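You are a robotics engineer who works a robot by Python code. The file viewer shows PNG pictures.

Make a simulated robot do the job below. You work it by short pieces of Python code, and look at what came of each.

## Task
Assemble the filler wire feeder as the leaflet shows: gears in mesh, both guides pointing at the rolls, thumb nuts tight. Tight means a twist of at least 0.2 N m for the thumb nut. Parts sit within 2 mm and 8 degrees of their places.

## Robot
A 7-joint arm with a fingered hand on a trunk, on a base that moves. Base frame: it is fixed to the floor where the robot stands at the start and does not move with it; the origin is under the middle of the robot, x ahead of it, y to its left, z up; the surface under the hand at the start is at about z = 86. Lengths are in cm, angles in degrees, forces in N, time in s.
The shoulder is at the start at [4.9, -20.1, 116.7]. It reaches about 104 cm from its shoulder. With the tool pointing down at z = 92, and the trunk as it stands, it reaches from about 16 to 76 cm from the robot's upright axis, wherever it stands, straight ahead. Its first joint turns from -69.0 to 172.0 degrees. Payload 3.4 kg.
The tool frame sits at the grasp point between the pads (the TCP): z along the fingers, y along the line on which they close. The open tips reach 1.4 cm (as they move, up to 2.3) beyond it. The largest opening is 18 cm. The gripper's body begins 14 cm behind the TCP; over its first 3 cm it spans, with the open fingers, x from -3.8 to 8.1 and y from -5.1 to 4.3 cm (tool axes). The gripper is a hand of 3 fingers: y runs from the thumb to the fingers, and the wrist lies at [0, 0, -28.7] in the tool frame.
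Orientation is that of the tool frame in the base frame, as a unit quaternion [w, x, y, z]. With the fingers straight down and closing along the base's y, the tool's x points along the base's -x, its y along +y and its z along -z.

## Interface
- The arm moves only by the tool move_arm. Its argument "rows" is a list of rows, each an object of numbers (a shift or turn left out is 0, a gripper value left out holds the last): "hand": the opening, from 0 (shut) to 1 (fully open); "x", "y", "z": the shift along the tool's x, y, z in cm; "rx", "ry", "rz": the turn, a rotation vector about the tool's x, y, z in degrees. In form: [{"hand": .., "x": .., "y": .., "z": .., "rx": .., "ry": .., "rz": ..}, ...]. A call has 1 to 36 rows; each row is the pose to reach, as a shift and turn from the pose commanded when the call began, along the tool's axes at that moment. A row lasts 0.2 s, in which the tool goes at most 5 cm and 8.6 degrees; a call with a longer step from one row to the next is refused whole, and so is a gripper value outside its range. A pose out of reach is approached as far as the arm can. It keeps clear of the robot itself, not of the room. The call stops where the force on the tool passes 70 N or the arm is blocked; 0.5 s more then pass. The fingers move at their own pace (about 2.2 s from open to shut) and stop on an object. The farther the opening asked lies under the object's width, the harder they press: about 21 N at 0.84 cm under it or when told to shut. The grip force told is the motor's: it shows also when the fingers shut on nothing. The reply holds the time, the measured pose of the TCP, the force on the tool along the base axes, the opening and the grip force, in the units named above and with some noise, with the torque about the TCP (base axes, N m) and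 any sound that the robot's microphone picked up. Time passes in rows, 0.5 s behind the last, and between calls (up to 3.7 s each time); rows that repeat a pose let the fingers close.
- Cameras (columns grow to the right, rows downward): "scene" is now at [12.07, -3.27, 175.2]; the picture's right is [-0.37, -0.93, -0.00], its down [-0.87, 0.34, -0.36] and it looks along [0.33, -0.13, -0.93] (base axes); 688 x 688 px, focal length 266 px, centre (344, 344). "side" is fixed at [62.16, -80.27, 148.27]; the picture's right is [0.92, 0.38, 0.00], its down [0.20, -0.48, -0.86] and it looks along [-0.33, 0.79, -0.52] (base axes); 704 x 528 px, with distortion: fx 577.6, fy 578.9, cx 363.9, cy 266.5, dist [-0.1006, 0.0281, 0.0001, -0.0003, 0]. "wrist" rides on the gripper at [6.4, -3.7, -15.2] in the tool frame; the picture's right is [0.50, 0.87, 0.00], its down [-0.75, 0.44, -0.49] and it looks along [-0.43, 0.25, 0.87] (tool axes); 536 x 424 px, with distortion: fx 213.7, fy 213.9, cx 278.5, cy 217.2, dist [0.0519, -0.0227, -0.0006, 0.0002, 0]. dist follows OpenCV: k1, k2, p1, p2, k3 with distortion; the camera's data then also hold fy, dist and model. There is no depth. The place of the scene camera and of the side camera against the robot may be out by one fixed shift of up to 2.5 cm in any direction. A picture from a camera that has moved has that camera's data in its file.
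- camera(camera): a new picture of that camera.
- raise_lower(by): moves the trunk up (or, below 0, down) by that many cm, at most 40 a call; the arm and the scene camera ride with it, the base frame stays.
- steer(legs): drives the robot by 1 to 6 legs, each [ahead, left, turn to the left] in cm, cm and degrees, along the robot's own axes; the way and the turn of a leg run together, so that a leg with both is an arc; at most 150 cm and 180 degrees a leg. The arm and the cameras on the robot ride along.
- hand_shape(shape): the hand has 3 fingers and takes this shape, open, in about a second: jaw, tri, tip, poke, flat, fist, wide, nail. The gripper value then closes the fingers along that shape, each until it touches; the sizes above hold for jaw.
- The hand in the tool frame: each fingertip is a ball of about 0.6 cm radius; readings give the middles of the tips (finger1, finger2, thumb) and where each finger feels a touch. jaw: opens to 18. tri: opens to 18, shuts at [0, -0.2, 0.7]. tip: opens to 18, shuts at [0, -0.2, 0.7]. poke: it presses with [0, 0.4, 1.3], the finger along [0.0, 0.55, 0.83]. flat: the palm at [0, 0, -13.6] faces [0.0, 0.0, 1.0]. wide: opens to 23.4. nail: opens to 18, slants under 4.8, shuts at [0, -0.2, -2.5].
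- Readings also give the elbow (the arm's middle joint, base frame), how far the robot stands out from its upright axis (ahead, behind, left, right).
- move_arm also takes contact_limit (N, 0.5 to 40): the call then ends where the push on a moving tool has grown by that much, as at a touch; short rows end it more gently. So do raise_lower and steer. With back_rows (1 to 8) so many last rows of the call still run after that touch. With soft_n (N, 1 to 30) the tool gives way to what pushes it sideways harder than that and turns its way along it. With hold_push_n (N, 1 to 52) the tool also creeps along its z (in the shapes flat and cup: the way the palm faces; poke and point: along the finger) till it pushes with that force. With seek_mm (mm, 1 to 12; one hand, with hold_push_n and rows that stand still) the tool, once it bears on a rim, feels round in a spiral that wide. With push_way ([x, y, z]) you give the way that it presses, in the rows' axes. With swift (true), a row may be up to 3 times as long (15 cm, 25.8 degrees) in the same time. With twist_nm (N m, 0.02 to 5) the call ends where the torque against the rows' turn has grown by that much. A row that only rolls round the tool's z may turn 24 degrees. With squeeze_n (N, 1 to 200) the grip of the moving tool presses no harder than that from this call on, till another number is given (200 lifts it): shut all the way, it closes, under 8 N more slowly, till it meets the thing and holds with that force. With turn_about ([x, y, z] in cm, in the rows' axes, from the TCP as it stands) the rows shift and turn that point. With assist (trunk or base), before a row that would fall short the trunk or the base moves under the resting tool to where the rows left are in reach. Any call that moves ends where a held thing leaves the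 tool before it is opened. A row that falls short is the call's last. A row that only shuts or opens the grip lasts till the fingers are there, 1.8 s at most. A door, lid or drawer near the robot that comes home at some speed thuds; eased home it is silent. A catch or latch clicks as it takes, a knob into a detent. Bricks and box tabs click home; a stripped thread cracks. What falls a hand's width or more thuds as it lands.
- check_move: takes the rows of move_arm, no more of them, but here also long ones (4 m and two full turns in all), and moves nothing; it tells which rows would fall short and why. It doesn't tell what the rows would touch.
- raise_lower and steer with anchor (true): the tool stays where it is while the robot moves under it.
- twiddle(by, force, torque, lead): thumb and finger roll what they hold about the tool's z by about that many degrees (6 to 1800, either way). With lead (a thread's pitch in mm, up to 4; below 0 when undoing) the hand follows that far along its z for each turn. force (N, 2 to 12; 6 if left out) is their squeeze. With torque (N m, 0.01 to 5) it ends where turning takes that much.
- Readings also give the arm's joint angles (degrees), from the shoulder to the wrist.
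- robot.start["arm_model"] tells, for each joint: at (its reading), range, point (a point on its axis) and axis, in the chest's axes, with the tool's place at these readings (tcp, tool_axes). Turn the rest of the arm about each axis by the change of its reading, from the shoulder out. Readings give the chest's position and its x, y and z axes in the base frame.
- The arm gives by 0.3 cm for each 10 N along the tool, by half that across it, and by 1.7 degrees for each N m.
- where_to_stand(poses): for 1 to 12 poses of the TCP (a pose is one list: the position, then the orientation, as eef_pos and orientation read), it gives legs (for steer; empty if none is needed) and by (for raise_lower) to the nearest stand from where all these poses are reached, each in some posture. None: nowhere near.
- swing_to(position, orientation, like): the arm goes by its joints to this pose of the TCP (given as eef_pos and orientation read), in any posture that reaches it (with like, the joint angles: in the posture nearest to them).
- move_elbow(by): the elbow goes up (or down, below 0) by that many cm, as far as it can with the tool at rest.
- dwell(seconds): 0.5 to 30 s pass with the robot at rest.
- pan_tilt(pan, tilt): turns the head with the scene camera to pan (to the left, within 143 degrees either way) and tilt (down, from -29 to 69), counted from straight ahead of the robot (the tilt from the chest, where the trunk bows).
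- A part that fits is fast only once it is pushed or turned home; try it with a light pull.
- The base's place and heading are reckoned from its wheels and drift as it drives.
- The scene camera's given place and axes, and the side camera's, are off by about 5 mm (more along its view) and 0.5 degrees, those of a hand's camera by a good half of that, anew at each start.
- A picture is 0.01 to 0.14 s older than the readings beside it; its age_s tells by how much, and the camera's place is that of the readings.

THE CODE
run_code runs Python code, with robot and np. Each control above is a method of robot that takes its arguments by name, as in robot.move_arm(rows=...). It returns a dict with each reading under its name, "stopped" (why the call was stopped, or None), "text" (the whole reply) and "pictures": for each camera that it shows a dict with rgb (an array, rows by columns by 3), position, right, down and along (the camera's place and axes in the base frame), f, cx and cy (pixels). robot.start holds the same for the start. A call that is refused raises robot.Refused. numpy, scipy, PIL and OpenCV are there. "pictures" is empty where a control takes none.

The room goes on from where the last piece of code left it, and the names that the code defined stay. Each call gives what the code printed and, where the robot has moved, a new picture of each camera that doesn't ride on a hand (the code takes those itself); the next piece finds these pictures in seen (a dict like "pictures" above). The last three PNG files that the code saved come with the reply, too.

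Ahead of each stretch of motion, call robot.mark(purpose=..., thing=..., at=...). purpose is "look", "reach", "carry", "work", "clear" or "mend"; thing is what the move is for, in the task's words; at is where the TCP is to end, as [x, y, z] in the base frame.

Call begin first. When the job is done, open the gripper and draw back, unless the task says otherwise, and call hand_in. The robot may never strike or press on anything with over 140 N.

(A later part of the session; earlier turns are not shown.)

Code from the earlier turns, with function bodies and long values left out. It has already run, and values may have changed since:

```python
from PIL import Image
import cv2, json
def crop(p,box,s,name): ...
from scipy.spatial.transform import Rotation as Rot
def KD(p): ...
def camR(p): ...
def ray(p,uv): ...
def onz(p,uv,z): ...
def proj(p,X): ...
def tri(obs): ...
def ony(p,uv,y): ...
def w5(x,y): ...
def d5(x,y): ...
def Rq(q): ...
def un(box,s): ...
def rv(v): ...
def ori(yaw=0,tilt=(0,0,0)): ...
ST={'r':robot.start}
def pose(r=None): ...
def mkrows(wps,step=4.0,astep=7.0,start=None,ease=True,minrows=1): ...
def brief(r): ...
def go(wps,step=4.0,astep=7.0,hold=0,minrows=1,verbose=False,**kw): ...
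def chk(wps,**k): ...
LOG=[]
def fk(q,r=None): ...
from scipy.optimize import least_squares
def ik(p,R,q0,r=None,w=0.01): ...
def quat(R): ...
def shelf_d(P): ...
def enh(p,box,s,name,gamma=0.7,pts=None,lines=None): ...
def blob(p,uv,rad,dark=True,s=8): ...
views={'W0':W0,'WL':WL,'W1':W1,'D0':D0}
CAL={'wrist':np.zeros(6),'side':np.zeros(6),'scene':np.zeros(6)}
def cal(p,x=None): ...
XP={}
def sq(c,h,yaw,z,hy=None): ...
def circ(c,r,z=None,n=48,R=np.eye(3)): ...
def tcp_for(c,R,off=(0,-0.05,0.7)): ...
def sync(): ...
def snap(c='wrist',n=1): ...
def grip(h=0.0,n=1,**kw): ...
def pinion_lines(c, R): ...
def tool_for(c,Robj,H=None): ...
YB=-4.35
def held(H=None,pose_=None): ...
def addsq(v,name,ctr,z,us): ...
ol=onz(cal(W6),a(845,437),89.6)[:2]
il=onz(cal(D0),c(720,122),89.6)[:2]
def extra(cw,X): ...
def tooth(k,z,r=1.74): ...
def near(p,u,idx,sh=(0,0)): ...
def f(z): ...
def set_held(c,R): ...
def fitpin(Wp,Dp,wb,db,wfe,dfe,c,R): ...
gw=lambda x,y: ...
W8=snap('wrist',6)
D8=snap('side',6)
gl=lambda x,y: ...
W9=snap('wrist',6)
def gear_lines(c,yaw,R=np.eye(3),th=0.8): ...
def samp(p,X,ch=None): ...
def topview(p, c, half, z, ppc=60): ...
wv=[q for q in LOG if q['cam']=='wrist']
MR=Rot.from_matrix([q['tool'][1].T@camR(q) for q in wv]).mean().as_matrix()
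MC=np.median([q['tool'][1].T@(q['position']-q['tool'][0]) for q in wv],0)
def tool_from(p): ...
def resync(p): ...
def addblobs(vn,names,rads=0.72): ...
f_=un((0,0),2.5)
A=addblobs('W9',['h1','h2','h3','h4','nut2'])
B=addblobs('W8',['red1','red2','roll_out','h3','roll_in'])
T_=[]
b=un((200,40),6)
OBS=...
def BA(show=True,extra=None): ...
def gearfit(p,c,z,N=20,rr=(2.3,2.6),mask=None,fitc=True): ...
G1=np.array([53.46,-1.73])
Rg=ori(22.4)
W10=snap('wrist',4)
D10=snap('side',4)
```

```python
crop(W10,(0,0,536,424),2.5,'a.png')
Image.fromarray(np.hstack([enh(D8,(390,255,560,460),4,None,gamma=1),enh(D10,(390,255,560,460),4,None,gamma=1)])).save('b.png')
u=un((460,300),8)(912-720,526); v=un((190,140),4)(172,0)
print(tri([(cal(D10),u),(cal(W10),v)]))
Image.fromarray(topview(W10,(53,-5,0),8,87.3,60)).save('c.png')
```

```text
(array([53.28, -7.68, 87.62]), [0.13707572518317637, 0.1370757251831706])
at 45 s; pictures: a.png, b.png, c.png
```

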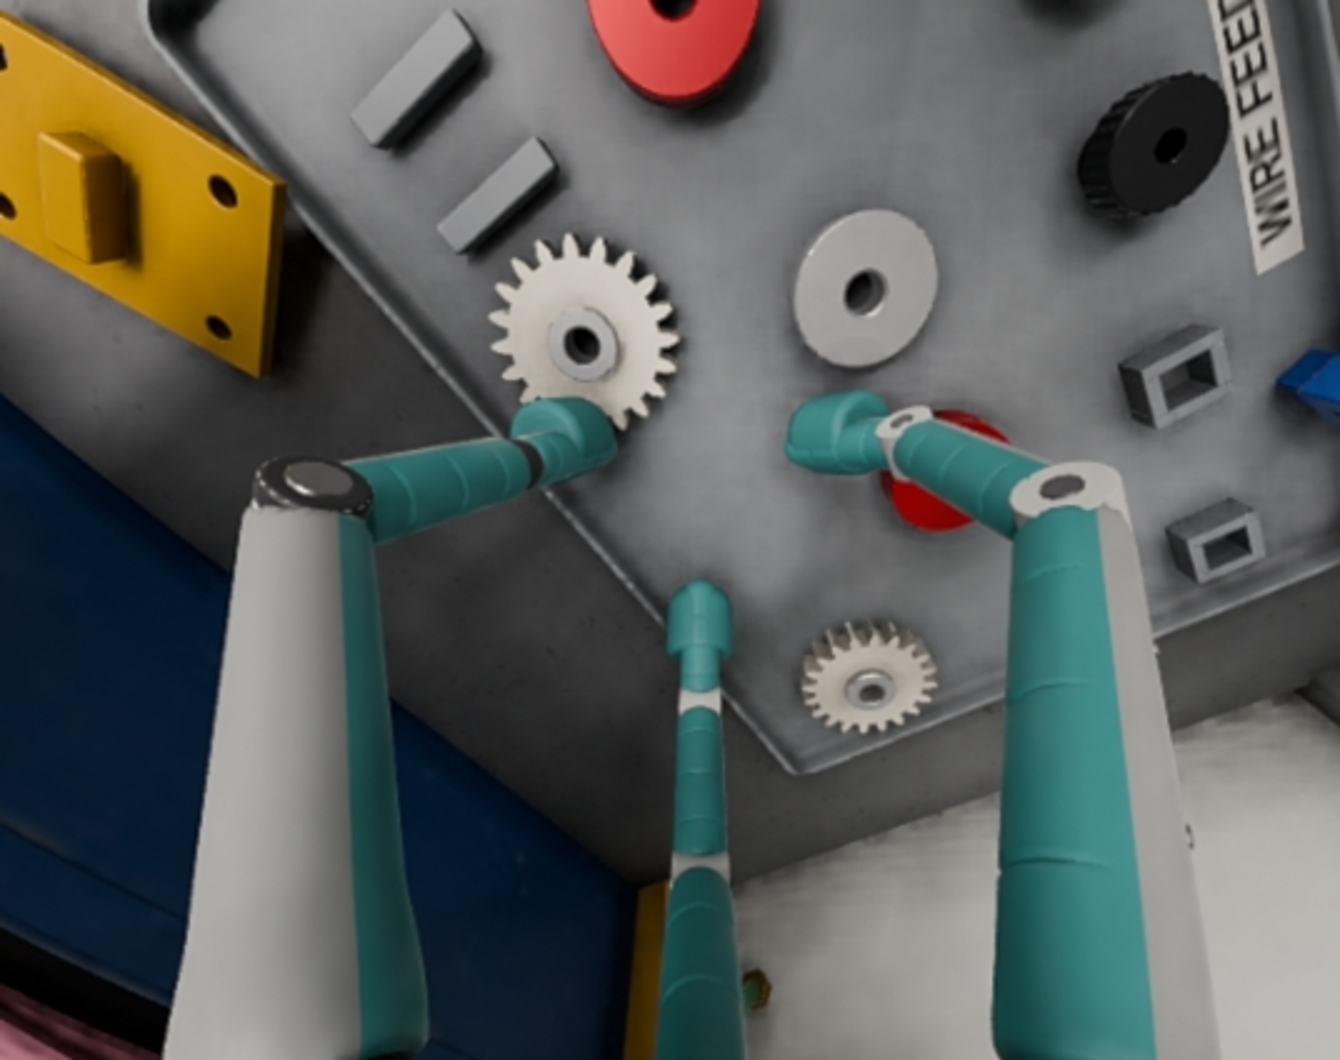

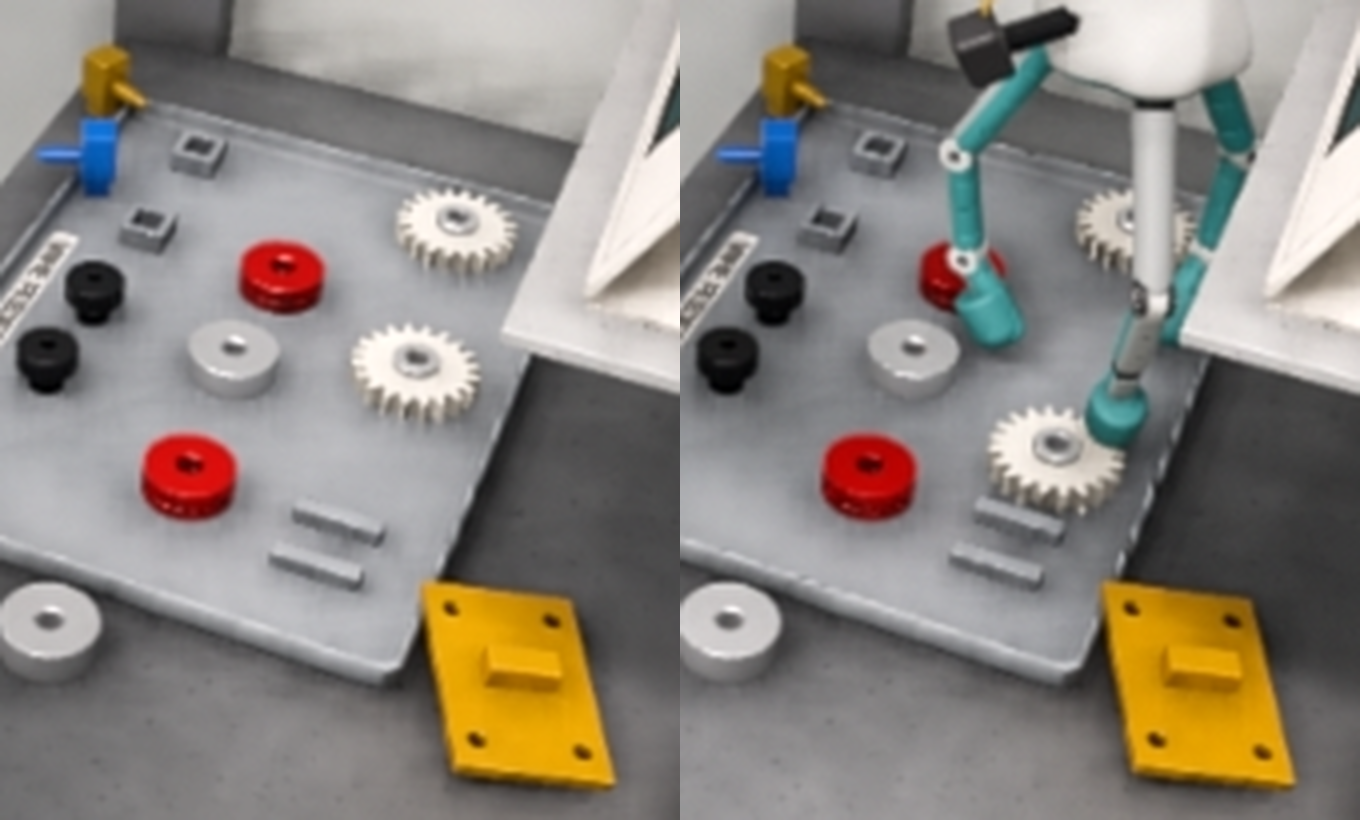

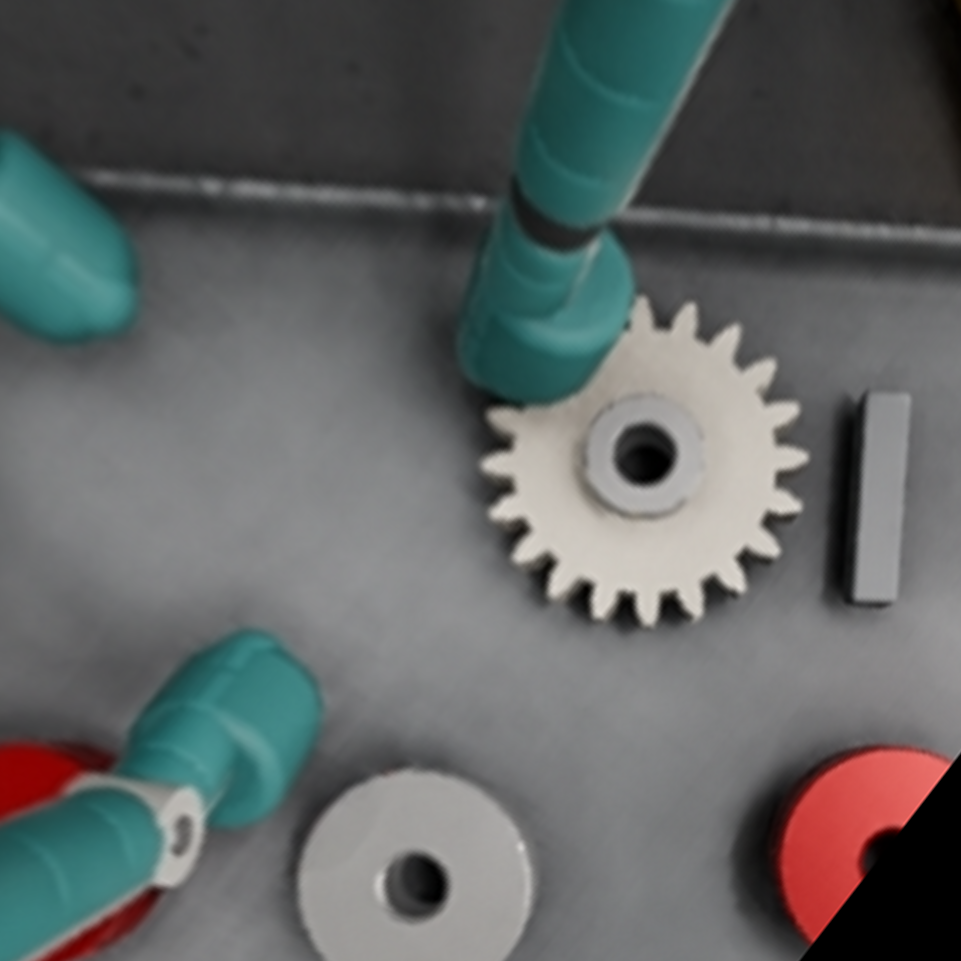

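```python
print(gearfit(W10,(53.33,-7.74),87.3,mask=True))
resync(W10); p,_=ST['cmd']
G1=np.array([53.33,-7.74]); Rg=ori(37.4)
robot.mark(purpose="mend",thing="first white gear",at=[53.3,-7.7,88.0])
r=go([(p+[0,-0.2,1.6],ori(23)),(np.r_[G1+[0,0.8],90.4],ori(36)),(np.r_[G1,89.7],Rg)],step=1.5,astep=5,hold=1)
W11=snap('wrist',4); print(gearfit(W11,G1,87.3,mask=True)); resync(W11)
Image.fromarray(topview(W11,np.r_[G1,0],7,87.3,60)).save('c.png')
```

```text
(array([53.32, -7.73]), np.float64(1.4413000488737708), np.float64(43.062675049413))
tool [53.46 -1.85 88.87] [53.34 -1.94 88.81]
t 46.8 pos [53.13 -7.53 89.65] err [-0.2   0.21 -0.05] angerr [ 0.4   0.26 -0.2 ] F [-0.1, -0.6, 0.5] M [0.02, 0.0, 0.04] open 6.2 grip 0.1 stopped None
(array([53.23, -7.67]), np.float64(1.3650369190449851), np.float64(32.94341907102711))
tool [53.2  -7.48 89.68] [53.13 -7.53 89.65]
at 47 s; pictures: scene, side, c.png
```

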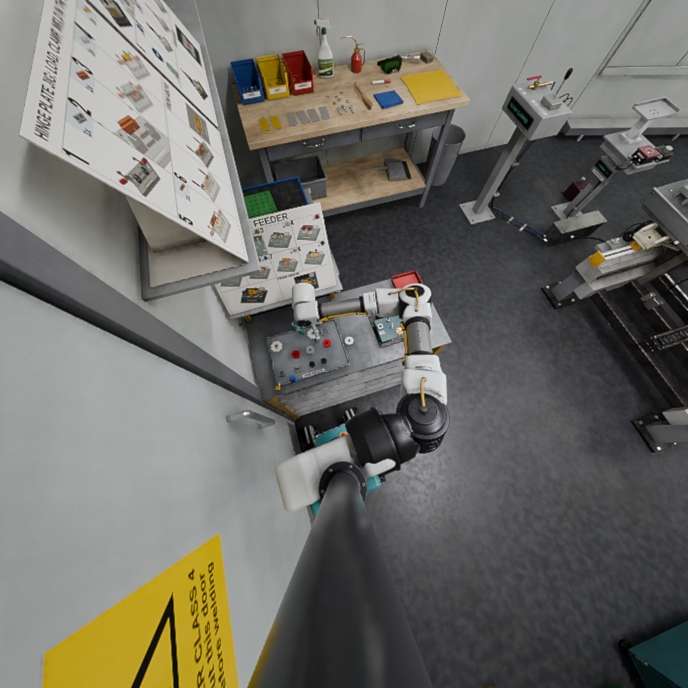

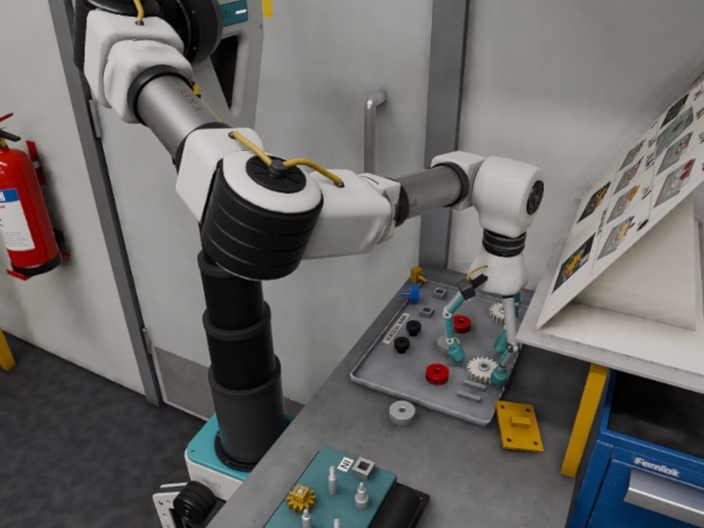

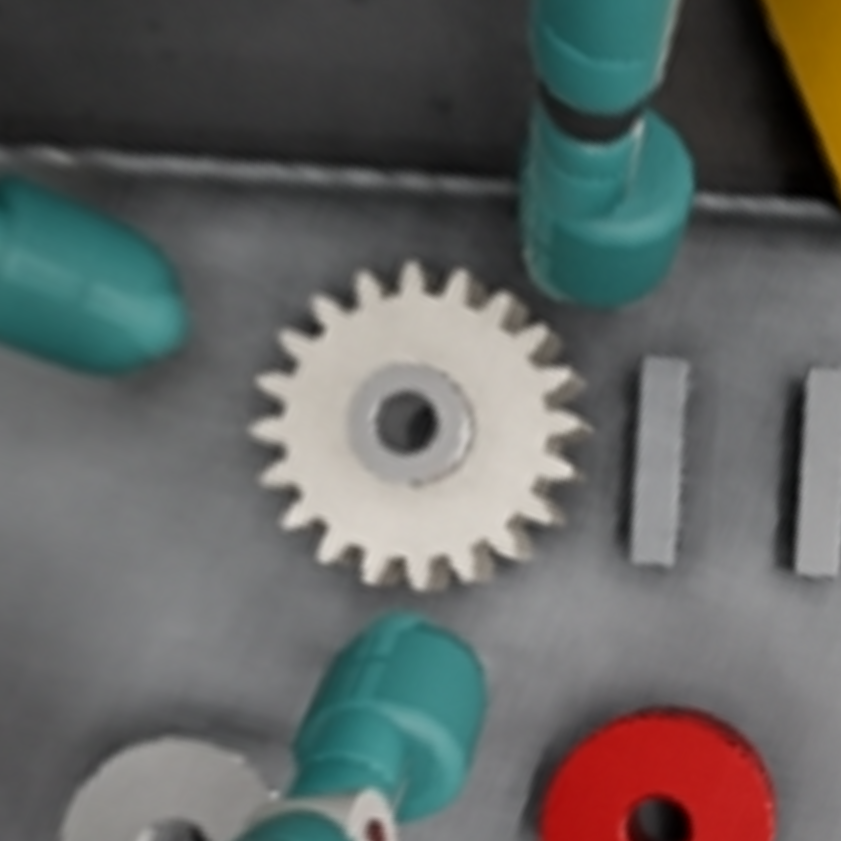

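```python
G1=np.array([53.26,-7.70])
robot.mark(purpose="reach",thing="first white gear",at=[53.3,-7.7,87.8])
r=go([(np.r_[G1,89.1],Rg),(np.r_[G1,87.35],Rg)],step=0.3,contact_limit=3,verbose=True)
W12=snap('wrist',4);D12=snap('side',4); print(tool_from(W12)[0])
Image.fromarray(np.hstack([enh(W12,(190,140,370,290),4,None,gamma=1),enh(D12,(450,330,525,405),8,None)])).save('a.png')
```

```text
t 49.1 pos [53.32 -7.78 87.78] err [ 0.06 -0.08  0.43] angerr [-0.29  0.14 -0.1 ] F [0.4, -0.2, 1.0] M [-0.02, -0.01, 0.01] open 6.28 grip 0.0 stopped stopped in row 9: the force on the tool changed by as much as was asked; the commanded pose now lies on the row's line, as far along as the tool got
time_s: 49.1
eef_pos: [53.32, -7.78, 87.78]
orientation: [-0.002, -0.32, 0.948, -0.002]
contact_force: [0.4, -0.2, 1.0]
moment: [-0.02, -0.01, 0.01]
opening: 6.28
finger_force: 0.0
shape: tip
fingertips: [[3.22, 1.88, 0.69], [-3.33, 1.91, 0.78], [-0.09, -3.74, 0.67]]
touch: [-, [-3.41, 1.81, 1.54], -]
joint angles: [68.4, 32.1, -93.7, 102.7, 68.2, -79.9, -54.1]
elbow: [33.81, -37.83, 124.45]
joints allow a turn about the tool's z of: [260.0, -120.0]
trunk travel left (down, up): [-47.8, 6.4]
robot x, y, heading: [0.24, -0.25, 0.2]
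stands out: [59.0, 25.5, 23.8, 45.1]
chest position: [0.33, -0.5, 137.2]
chest axes: [[1.0, 0.0, -0.0051], [0.0, 1.0, 0.0034], [0.0051, -0.0034, 1.0]]
head pan, tilt: [-21.5, 68.8]
stopped in row 9: the force on the tool changed by as much as was asked; the commanded pose now lies on the row's line, as far along as the tool got
[53.51 -7.93 87.95]
at 49 s; pictures: scene, side, a.png
```

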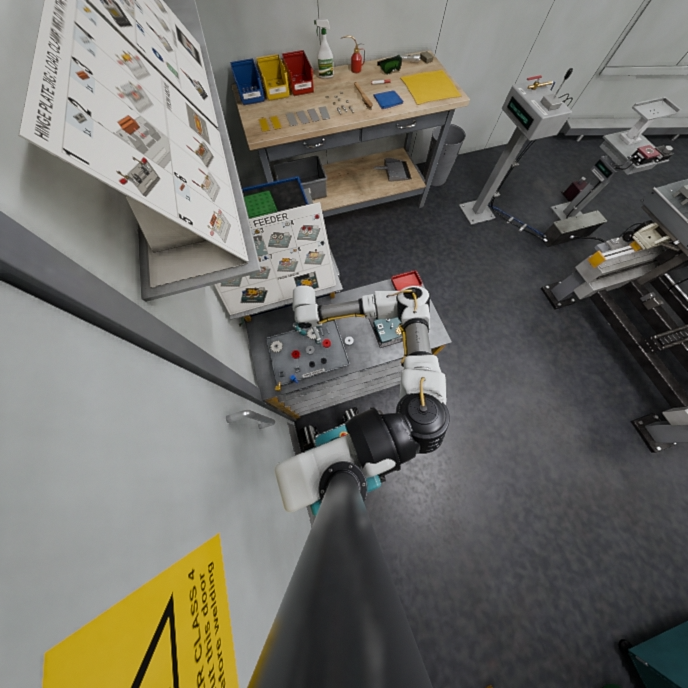

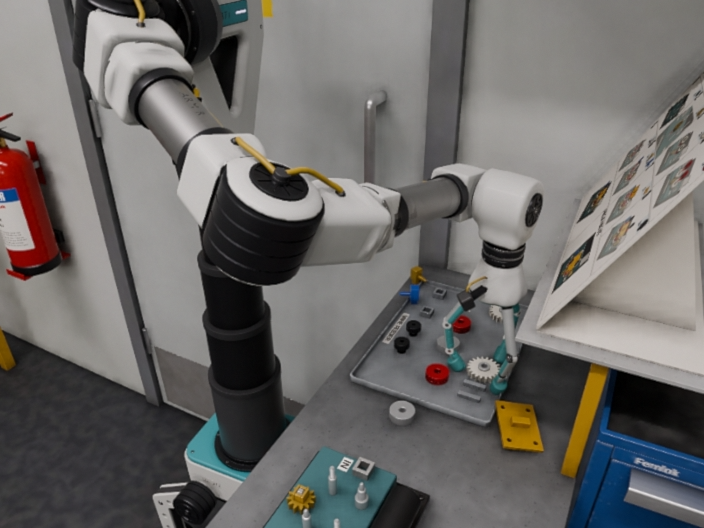

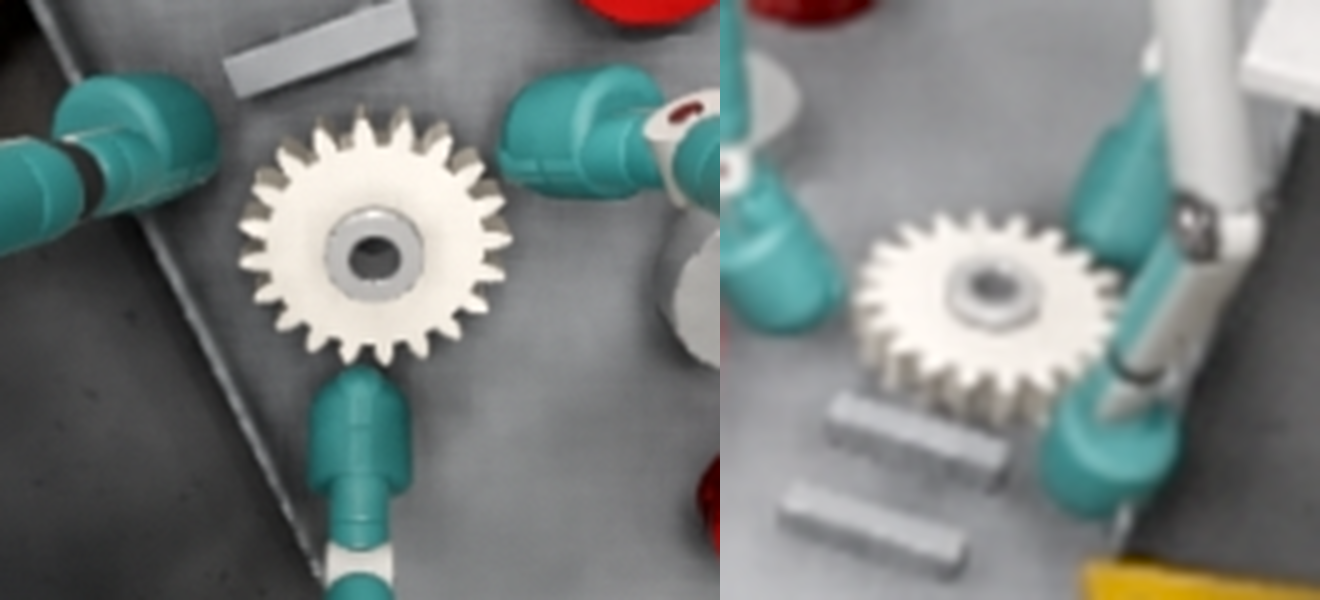

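```python
g_,ph_,_=gearfit(W12,G1,87.3,mask=True); pt,Rt=tool_from(W12); d=g_-(pt+Rt@[0,0,0.7])[:2]; print(g_,ph_,d)
ST['cmd']=(pt,Rg)
r=go([(pt+np.r_[d,0.03],Rg)],step=0.5)
r=grip(0,1,squeeze_n=10)
W13=snap('wrist',4);D13=snap('side',4); print(tool_from(W13)[0],gearfit(W13,G1,87.3,mask=True))
Image.fromarray(np.hstack([enh(W13,(190,140,370,290),4,None,gamma=1),enh(D13,(450,330,525,405),8,None)])).save('a.png')
```

```text
[53.36 -7.8 ] 1.3085690016311062 [-0.15  0.13]
t 49.8 pos [53.18 -7.62 87.88] err [-0.19  0.17 -0.1 ] angerr [-0.29  0.14 -0.1 ] F [0.1, -0.7, 0.0] M [-0.01, -0.02, -0.01] open 6.33 grip 0.1 stopped None
t 51.1 pos [53.2  -7.62 87.89] err [-0.17  0.17 -0.09] angerr [-0.29  0.14 -0.1 ] F [-0.5, 0.5, 0.5] M [-0.03, 0.0, 0.01] open 4.71 grip 10.6 stopped None
[[2.6, 1.63, 0.73], [-2.63, 1.64, 0.66], [0.01, -2.81, 0.7]] ['touch: [[2.49, 1.39, 0.72], [-2.44, 1.37, 0.65], [-0.02, -2.5, 0.69]]']
[53.25 -7.65 88.07] (array([53.19, -7.47]), np.float64(1.1216022043791711), np.float64(33.55368253295711))
at 51 s; pictures: scene, side, a.png
```

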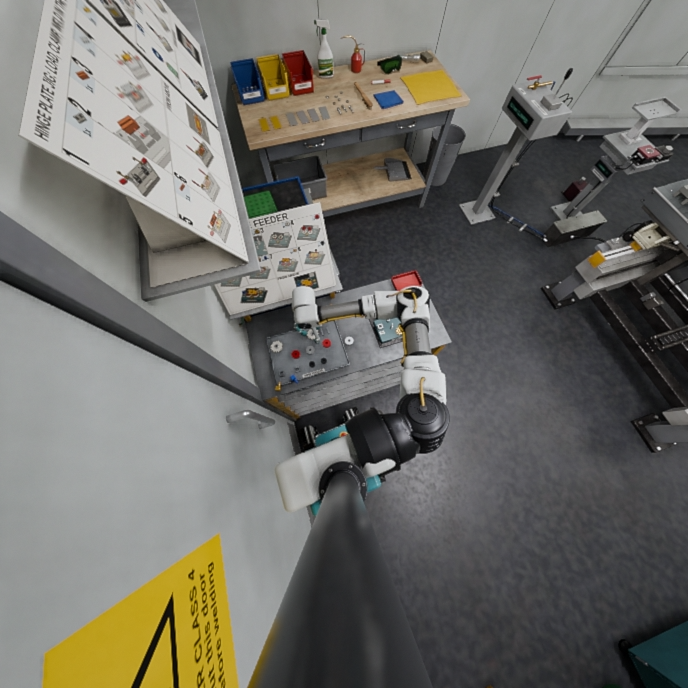

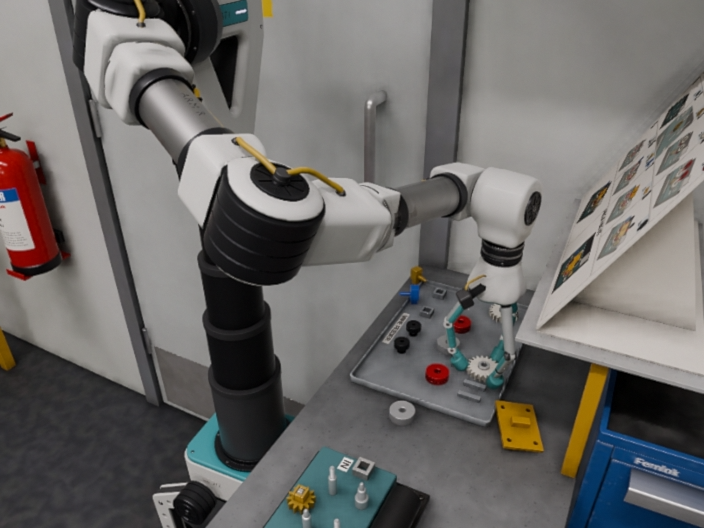

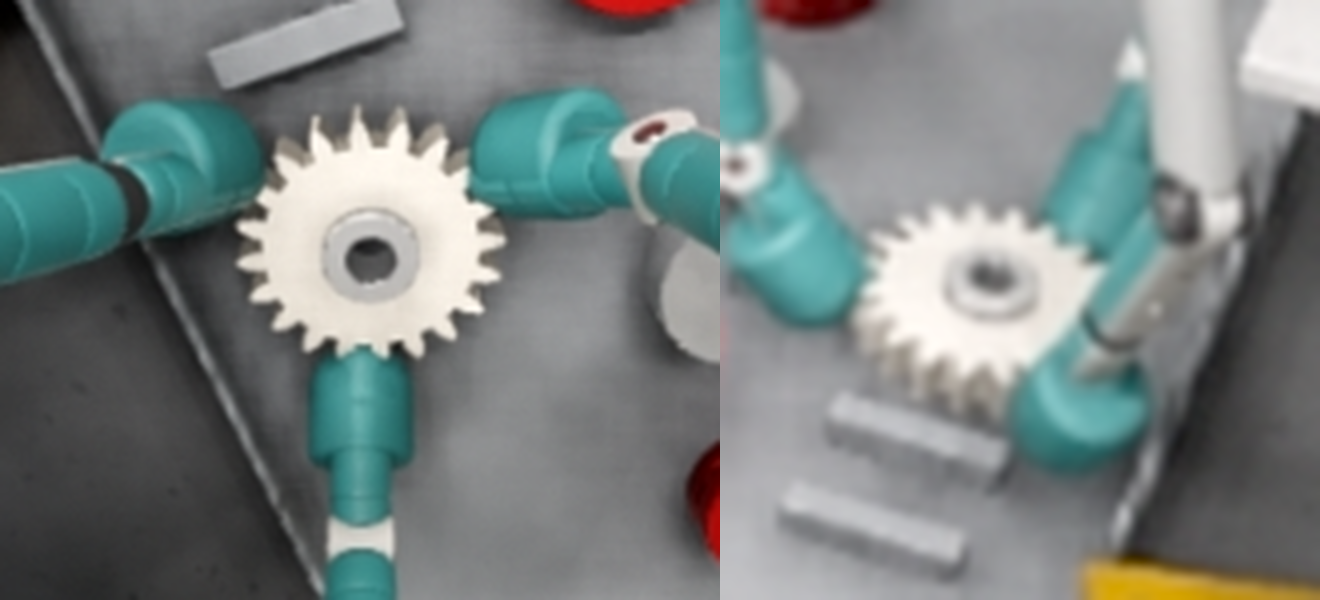

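```python
pt,Rt=tool_from(W13)
H={'c':Rt.T@(np.array([53.19,-7.47,87.33])-pt),'R':Rt.T@rv([0,0,1.12])}; print(H['c'])   # c: centre of the teeth's top face
ST['cmd']=((pt+pose()[0])/2,Rg)
POST={k:(XP[k+'_top']+XP[k+s])[:2]/2 for k,s in (('FL','s'),('FR','s'),('BL','c'),('BR','c'))}; print(POST)
PC=np.array([38.92,-43.28]); ZD=89.77
def meshphase(post,pph):
    d=POST[post]-PC; phi=np.degrees(np.arctan2(d[1],d[0])); gap=(pph+15-phi+15)%30-15
    return (phi+180-gap*0.6)%18
print(meshphase('FR',26.4),meshphase('FL',26.4))
Ro=rv([0,0,meshphase('FR',26.4)-18])
ph,Rh=tool_for(np.r_[POST['FR'],93.6+0.7+1.05],Ro); print(ph,np.degrees(np.arctan2(Rh[1,1],Rh[0,1]))-90)
robot.mark(purpose="carry",thing="first white gear",at=(ph-[0,0,3.5]).round(1).tolist())
p=ST['cmd'][0]
r=go([(p+[-0.2,0,2.5],Rg),((50,-12,94),Rg),((44,-30,98.5),Rh),(ph+[0,1.5,2.2],Rh),(ph,Rh)],step=3.5,hold=1)
print(r['fingertips'],r.get('touch'))
W14=snap('wrist',6);D14=snap('side',4); resync(W14)
pt,Rt=tool_from(W14); c=pt+Rt@H['c']; print(c,gearfit(W14,c,c[2],mask=True))
Ls=gear_lines(c,np.degrees(np.arctan2((Rt@H['R'])[1,0],(Rt@H['R'])[0,0])))+[circ(XP[k],0.25) for k in ('FL_top','BL_top','BR_top','FR_top')]+[sq(PC,0.28,YB,92.07)]
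Image.fromarray(np.hstack([enh(W14,(190,100,370,290),4,None,gamma=1,lines=[proj(cal(W14),l) for l in Ls]),enh(D14,(265,433,360,528),8,None,lines=[proj(cal(D14),l) for l in Ls])])).save('a.png')
```

```text
[-0.07  0.18  0.74]
{'FL': array([ 41.77, -40.45]), 'FR': array([ 41.35, -46.42]), 'BL': array([ 45.65, -40.72]), 'BR': array([ 45.24, -46.69])}
17.531235966479628 10.909463227892104
[ 41.4  -46.6   96.09] 35.64056852941704
t 54.8 pos [ 41.51 -46.59  96.15] err [0.11 0.01 0.06] angerr [ 0.05 -0.15  0.25] F [0.2, -1.0, -0.3] M [0.01, 0.04, 0.03] open 4.71 grip 10.1 stopped None
[[2.62, 1.5, 0.67], [-2.6, 1.54, 0.75], [0.0, -2.93, 0.74]] [[2.43, 1.34, 0.69], [-2.38, 1.48, 0.78], [0.01, -2.61, 0.66]]
tool [ 41.53 -46.61  96.22] [ 41.51 -46.59  96.15]
[ 41.48 -46.43  95.49] (array([ 41.49, -46.56]), np.float64(17.69951888899432), np.float64(32.907376361028))
at 55 s; pictures: scene, side, a.png
```

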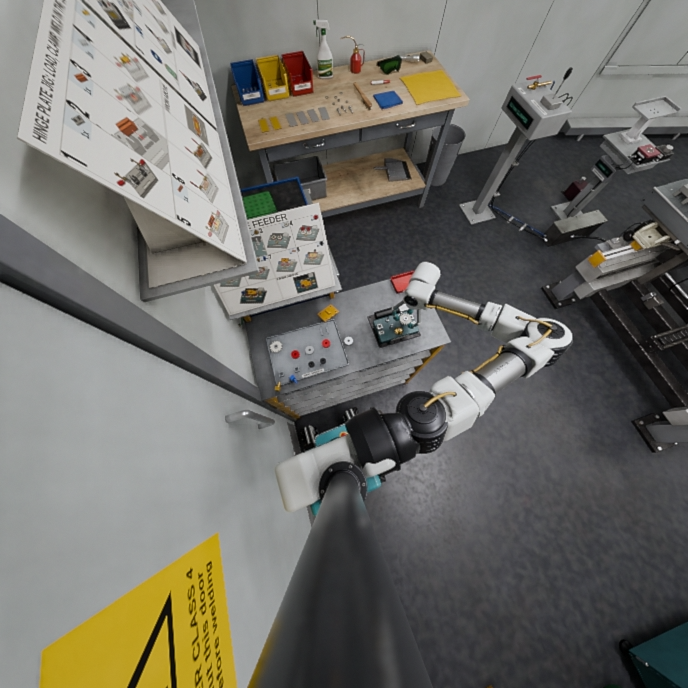

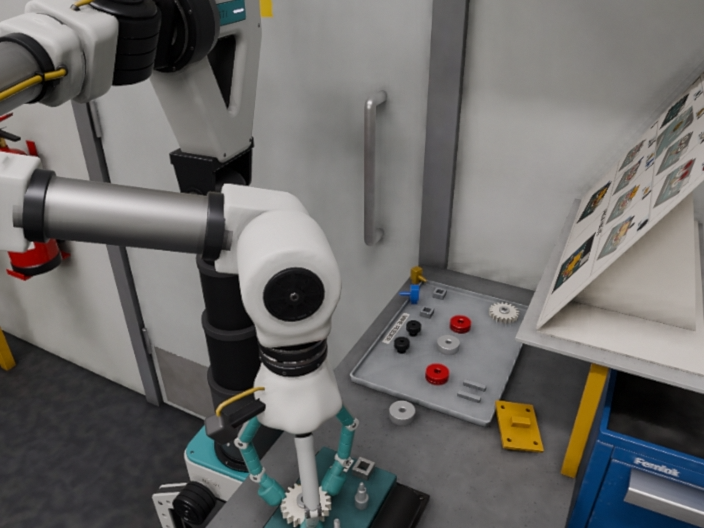

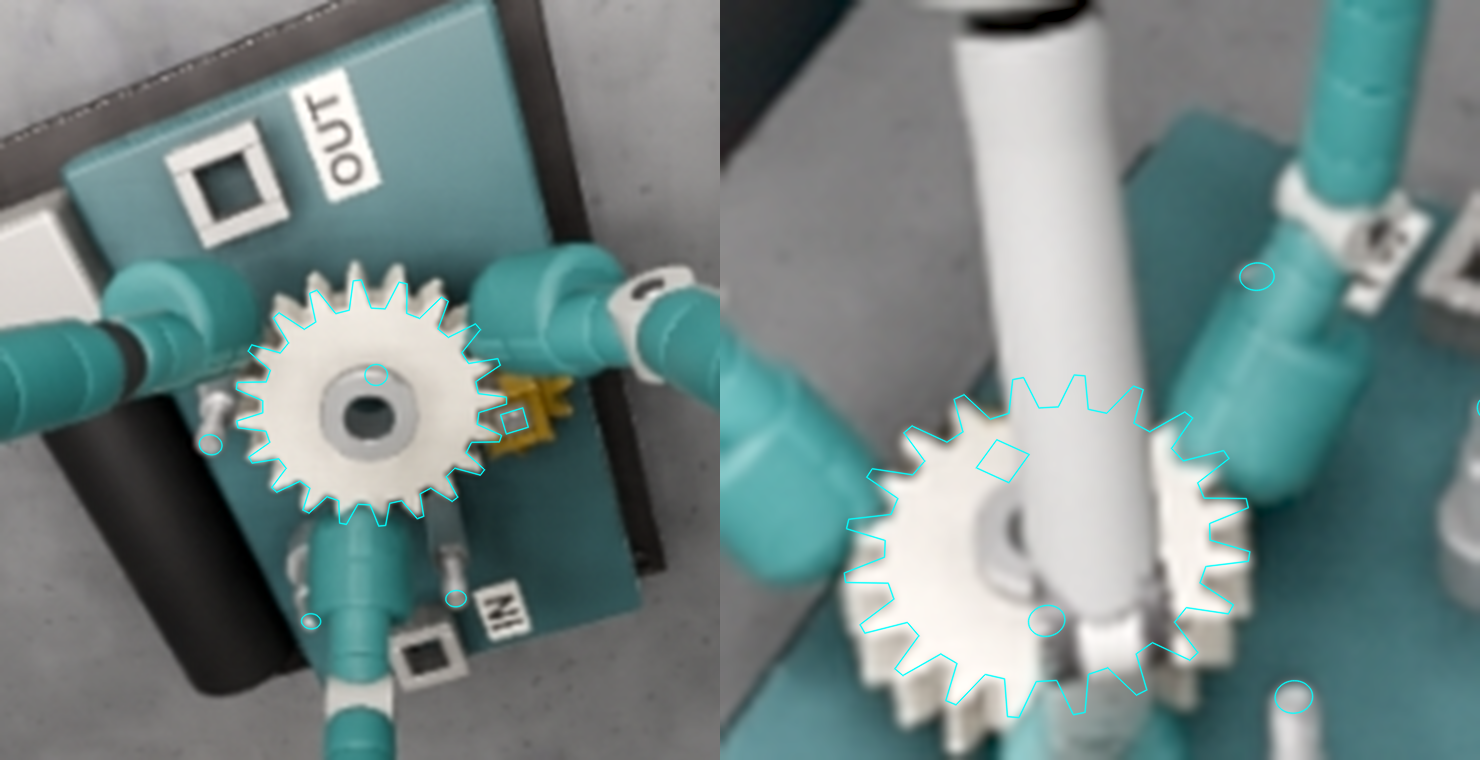

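```python
SOCK={k:np.mean([XP[k+s] for s in('mm','mp','pm','pp')],0) for k in('IN','OUT')}; print(SOCK,np.degrees(np.arctan2(*(SOCK['IN']-SOCK['OUT'])[1::-1]))-90)
YB=-4.1;RB=rv([0,0,YB])
def lab(k):
    C=np.array([XP[k+s] for s in('pp','mp','mm','pm')]); c=C.mean(0); h=np.abs((C-c)@RB).mean(0); return sq(c,h[0],YB,89.79,h[1])
POLY={'IN':sq(SOCK['IN'],1.07,YB,90.92),'OUT':sq(SOCK['OUT'],1.07,YB,90.92),'IL':lab('IL'),'OL':lab('OL')}
def edgepts(p,q,X,N,sign,rng=3.0,thr=12,ch=None):
    """X points, N outward normals (3D). returns pixel points, pixel normals, ok"""
    u=proj(q,X); n=proj(q,X+0.02*N)-u
    tdir=np.cross(N,[0,0,1.]); t=proj(q,X+0.02*tdir)-u; t/=np.linalg.norm(t,axis=1)[:,None]
    nn=np.c_[t[:,1],-t[:,0]]; nn*=np.sign((nn*n).sum(1))[:,None]
    s=np.arange(-rng-1,rng+1.01,0.125); U=(u[:,None]+s[None,:,None]*nn[:,None]).astype(np.float32)
    g=p['rgb'].astype(np.float32); g=g[...,0] if ch is None else ch(g)
    Pr=cv2.remap(g,U[...,0],U[...,1],cv2.INTER_CUBIC); G=(Pr[:,:-8]-Pr[:,8:]); G=np.abs(G) if sign==0 else G*sign; sg=s[4:-4]
    k=G.argmax(1); ok=(G.max(1)>thr)&(k>0)&(k<len(sg)-1)&(u[:,0]>3)&(u[:,1]>3)&(u[:,0]<g.shape[1]-4)&(u[:,1]<g.shape[0]-4)
    return u+sg[k][:,None]*nn,nn,ok
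def register(p,keys=('IN','OUT','IL','OL'),show=False):
    X=[];N=[]
    for k in keys:
        C=POLY[k]
        for i in range(4):
            e=C[i+1]-C[i]; n=np.cross(e,[0,0,1.]); n/=np.linalg.norm(n); n*=np.sign(n@(C[i]-C[:4].mean(0)))
            for t in np.linspace(.2,.8,6): X.append(C[i]+t*e);N.append(n)
    X=np.array(X);N=np.array(N); z=np.zeros(6); base=CAL[p['cam']]
    for it,rg in enumerate((3.5,2,1.5)):
        U,nn,ok=edgepts(p,cal(p,base+z),X,N,1,rg,25)
        f=lambda z:np.r_[((proj(cal(p,base+z),X[ok])-U[ok])*nn[ok]).sum(1)/0.3/2,z[:3]/0.1,z[3:]/0.12]
        z=least_squares(f,z,loss='cauchy').x
    res=f(z)[:-6]*.6; print('reg',z,'n',ok.sum(),'mad',np.median(abs(res)).round(2))
    q=dict(p); c=cal(p,z); q.update({k:c[k] for k in('position','right','down','along')}); q['raw']=p; return q
W14r=register(W14)
pt,Rt=tool_from(W14r); c=pt+Rt@H['c']; print(pt,c,gearfit(W14r,c,c[2],mask=True))
print([onz(cal(W14r),un((190,100),4)(*u),XP[k][2])-XP[k] for k,u in (('BR_top',(209,440)),('FL_top',(454,594)))])
```

```text
{'IN': array([ 44.  , -36.15,  90.93]), 'OUT': array([ 42.98, -50.94,  90.92])} -3.9125745186384506
reg [ 0.04 -0.03  0.11  0.03  0.02  0.07] n 96 mad 0.13
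[ 41.5  -46.57  96.11] [ 41.45 -46.39  95.37] (array([ 41.47, -46.51]), np.float64(17.73949597939192), np.float64(33.051784612072375))
[array([-0.11, -0.12,  0.  ]), array([-0.06, -0.19,  0.  ])]
at 55 s; pictures: none, as the robot has not moved
```

```python
ST['cmd']=(pt,Rh); set_held(np.array([41.47,-46.51,95.37]),rv([0,0,17.74-18]))
tgt=np.array([41.32,-46.46])
p1,R1=tool_for(np.r_[tgt,94.8],Ro);p2,_=tool_for(np.r_[tgt,ZD+1.05-0.15],Ro)
r=go([(p1,R1),(p2,R1)],step=0.3,contact_limit=3.5,verbose=True)
print('teeth top',held()[0])
def look(n=4): return snap('wrist',n),snap('side',n)
def pair(Wp,Dp,name='a.png',Ls=(),wb=(190,100,370,290),db=(265,433,360,528),ws=4,ds=8):
    Image.fromarray(np.hstack([enh(Wp,wb,ws,None,gamma=1,lines=[proj(cal(Wp),l) for l in Ls]),enh(Dp,db,ds,None,lines=[proj(cal(Dp),l) for l in Ls])])).save(name)
W15,D15=look();pair(W15,D15)
```

```text
t 59.0 pos [ 41.23 -46.6   91.66] err [-0.12 -0.08  0.25] angerr [-0.09 -0.08  0.1 ] F [-0.4, 3.0, -0.2] M [0.0, -0.01, 0.03] open 4.81 grip 10.0 stopped stopped in row 17: the force on the tool changed by as much as was asked; the commanded pose now lies on the row's line, as far along as the tool got
time_s: 59.0
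eef_pos: [41.23, -46.6, 91.66]
orientation: [-0.001, -0.305, 0.952, -0.003]
contact_force: [-0.4, 3.0, -0.2]
moment: [0.0, -0.01, 0.03]
opening: 4.81
finger_force: 10.0
shape: tip
fingertips: [[2.62, 1.5, 0.67], [-2.6, 1.54, 0.75], [0.0, -2.93, 0.74]]
touch: [[2.38, 1.25, 0.64], [-2.39, 1.25, 0.65], [-0.05, -2.64, 0.64]]
joint angles: [63.2, 83.2, -88.5, 117.7, 74.2, -69.7, -88.1]
elbow: [8.83, -58.07, 134.06]
joints allow a turn about the tool's z of: [260.0, -80.0]
trunk travel left (down, up): [-48.0, 6.3]
robot x, y, heading: [0.24, -0.25, 0.2]
stands out: [46.5, 25.6, 23.8, 65.8]
chest position: [0.19, -0.72, 137.33]
chest axes: [[1.0, 0.0, -0.0038], [0.0, 1.0, 0.0052], [0.0038, -0.0052, 1.0]]
head pan, tilt: [-21.5, 68.8]
stopped in row 17: the force on the tool changed by as much as was asked; the commanded pose now lies on the row's line, as far along as the tool got
teeth top [ 41.21 -46.54  90.92]
at 59 s; pictures: scene, side, a.png
```

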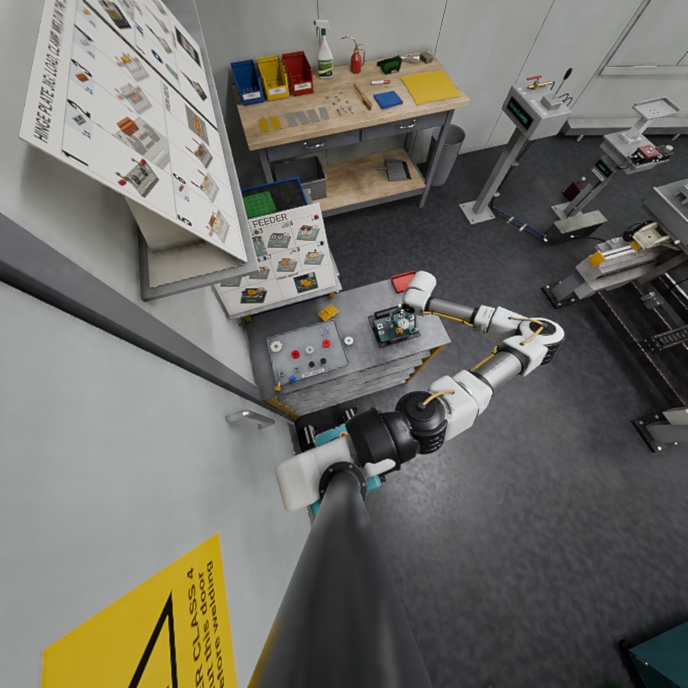

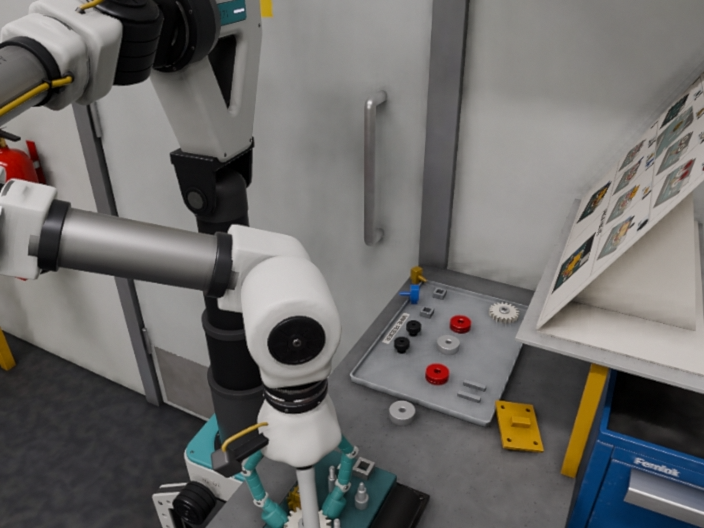

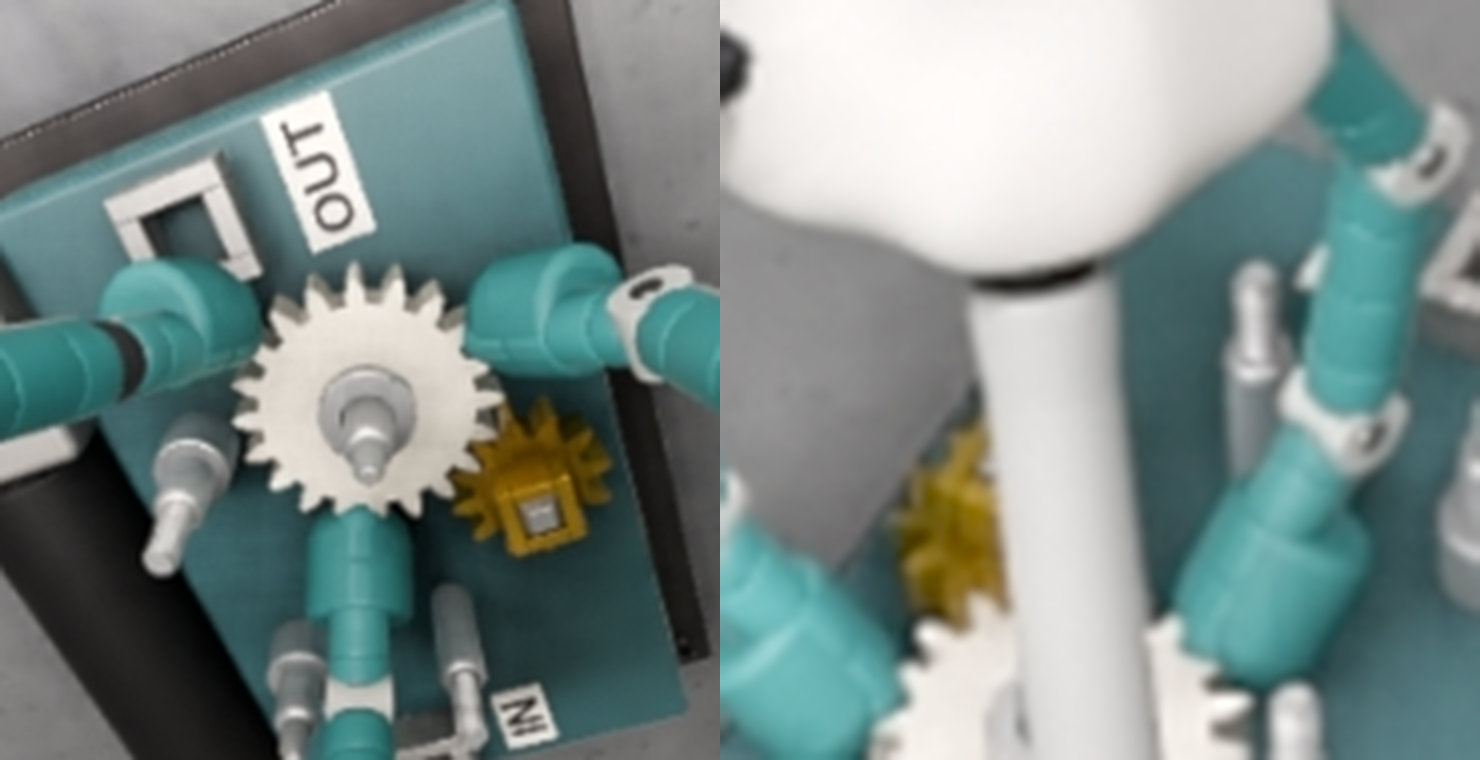

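```python
p,_=pose(); ST['cmd']=(p,R1)
robot.mark(purpose="clear",thing="first white gear",at=(p+[0,0,6]).round(1).tolist())
r=go([(p+[0,0.08,0],R1,0.325)],hold=1)
r=go([(p+[0,0.08,2.2],R1),(p+[0,0.6,6.0],R1,0.35)],step=1.6)
W16,D16=look(5); W16r=register(W16)
print('gear',[gearfit(W16r,POST['FR'],z,mask=lambda t:(t<100)|(t>160)) for z in (90.8,91.0)],'pinion',gearfit(W16r,PC,90.85,12,(1.3,1.6),mask=lambda t:(t<270)|(t>345),fitc=False))
Ls=gear_lines(np.r_[POST['FR'],90.85],17.6)+pinion_lines(np.r_[PC,89.85],rv([0,0,-3.6]))[3:4]
pair(W16r,D16,'a.png',wb=(220,120,340,240),ws=6,db=(270,468,345,528),ds=12);pair(W16r,D16,'b.png',Ls,wb=(220,120,340,240),ws=6,db=(270,468,345,528),ds=12)
```

```text
t 60.9 pos [ 41.18 -46.31  91.89] err [-0.05  0.21  0.23] angerr [-0.06 -0.19  0.21] F [-1.9, 5.0, 2.0] M [-0.06, -0.05, 0.04] open 5.7 grip 0.0 stopped None
t 62.4 pos [ 41.2  -45.98  97.72] err [-0.03  0.02  0.06] angerr [ 0.02 -0.05  0.1 ] F [0.5, -0.4, -0.3] M [-0.01, 0.01, -0.02] open 6.3 grip 0.0 stopped None
reg [ 0.09 -0.11  0.03  0.03  0.03  0.08] n 84 mad 0.19
gear [(array([ 41.33, -46.5 ]), np.float64(0.12650236090659214), np.float64(43.87998486314825)), (array([ 41.29, -46.54]), np.float64(0.2046137000159857), np.float64(48.556399781393075))] pinion (array([ 38.92, -43.28]), np.float64(27.259170603239564), np.float64(18.536336238356142))
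at 62 s; pictures: scene, side, a.png, b.png
```

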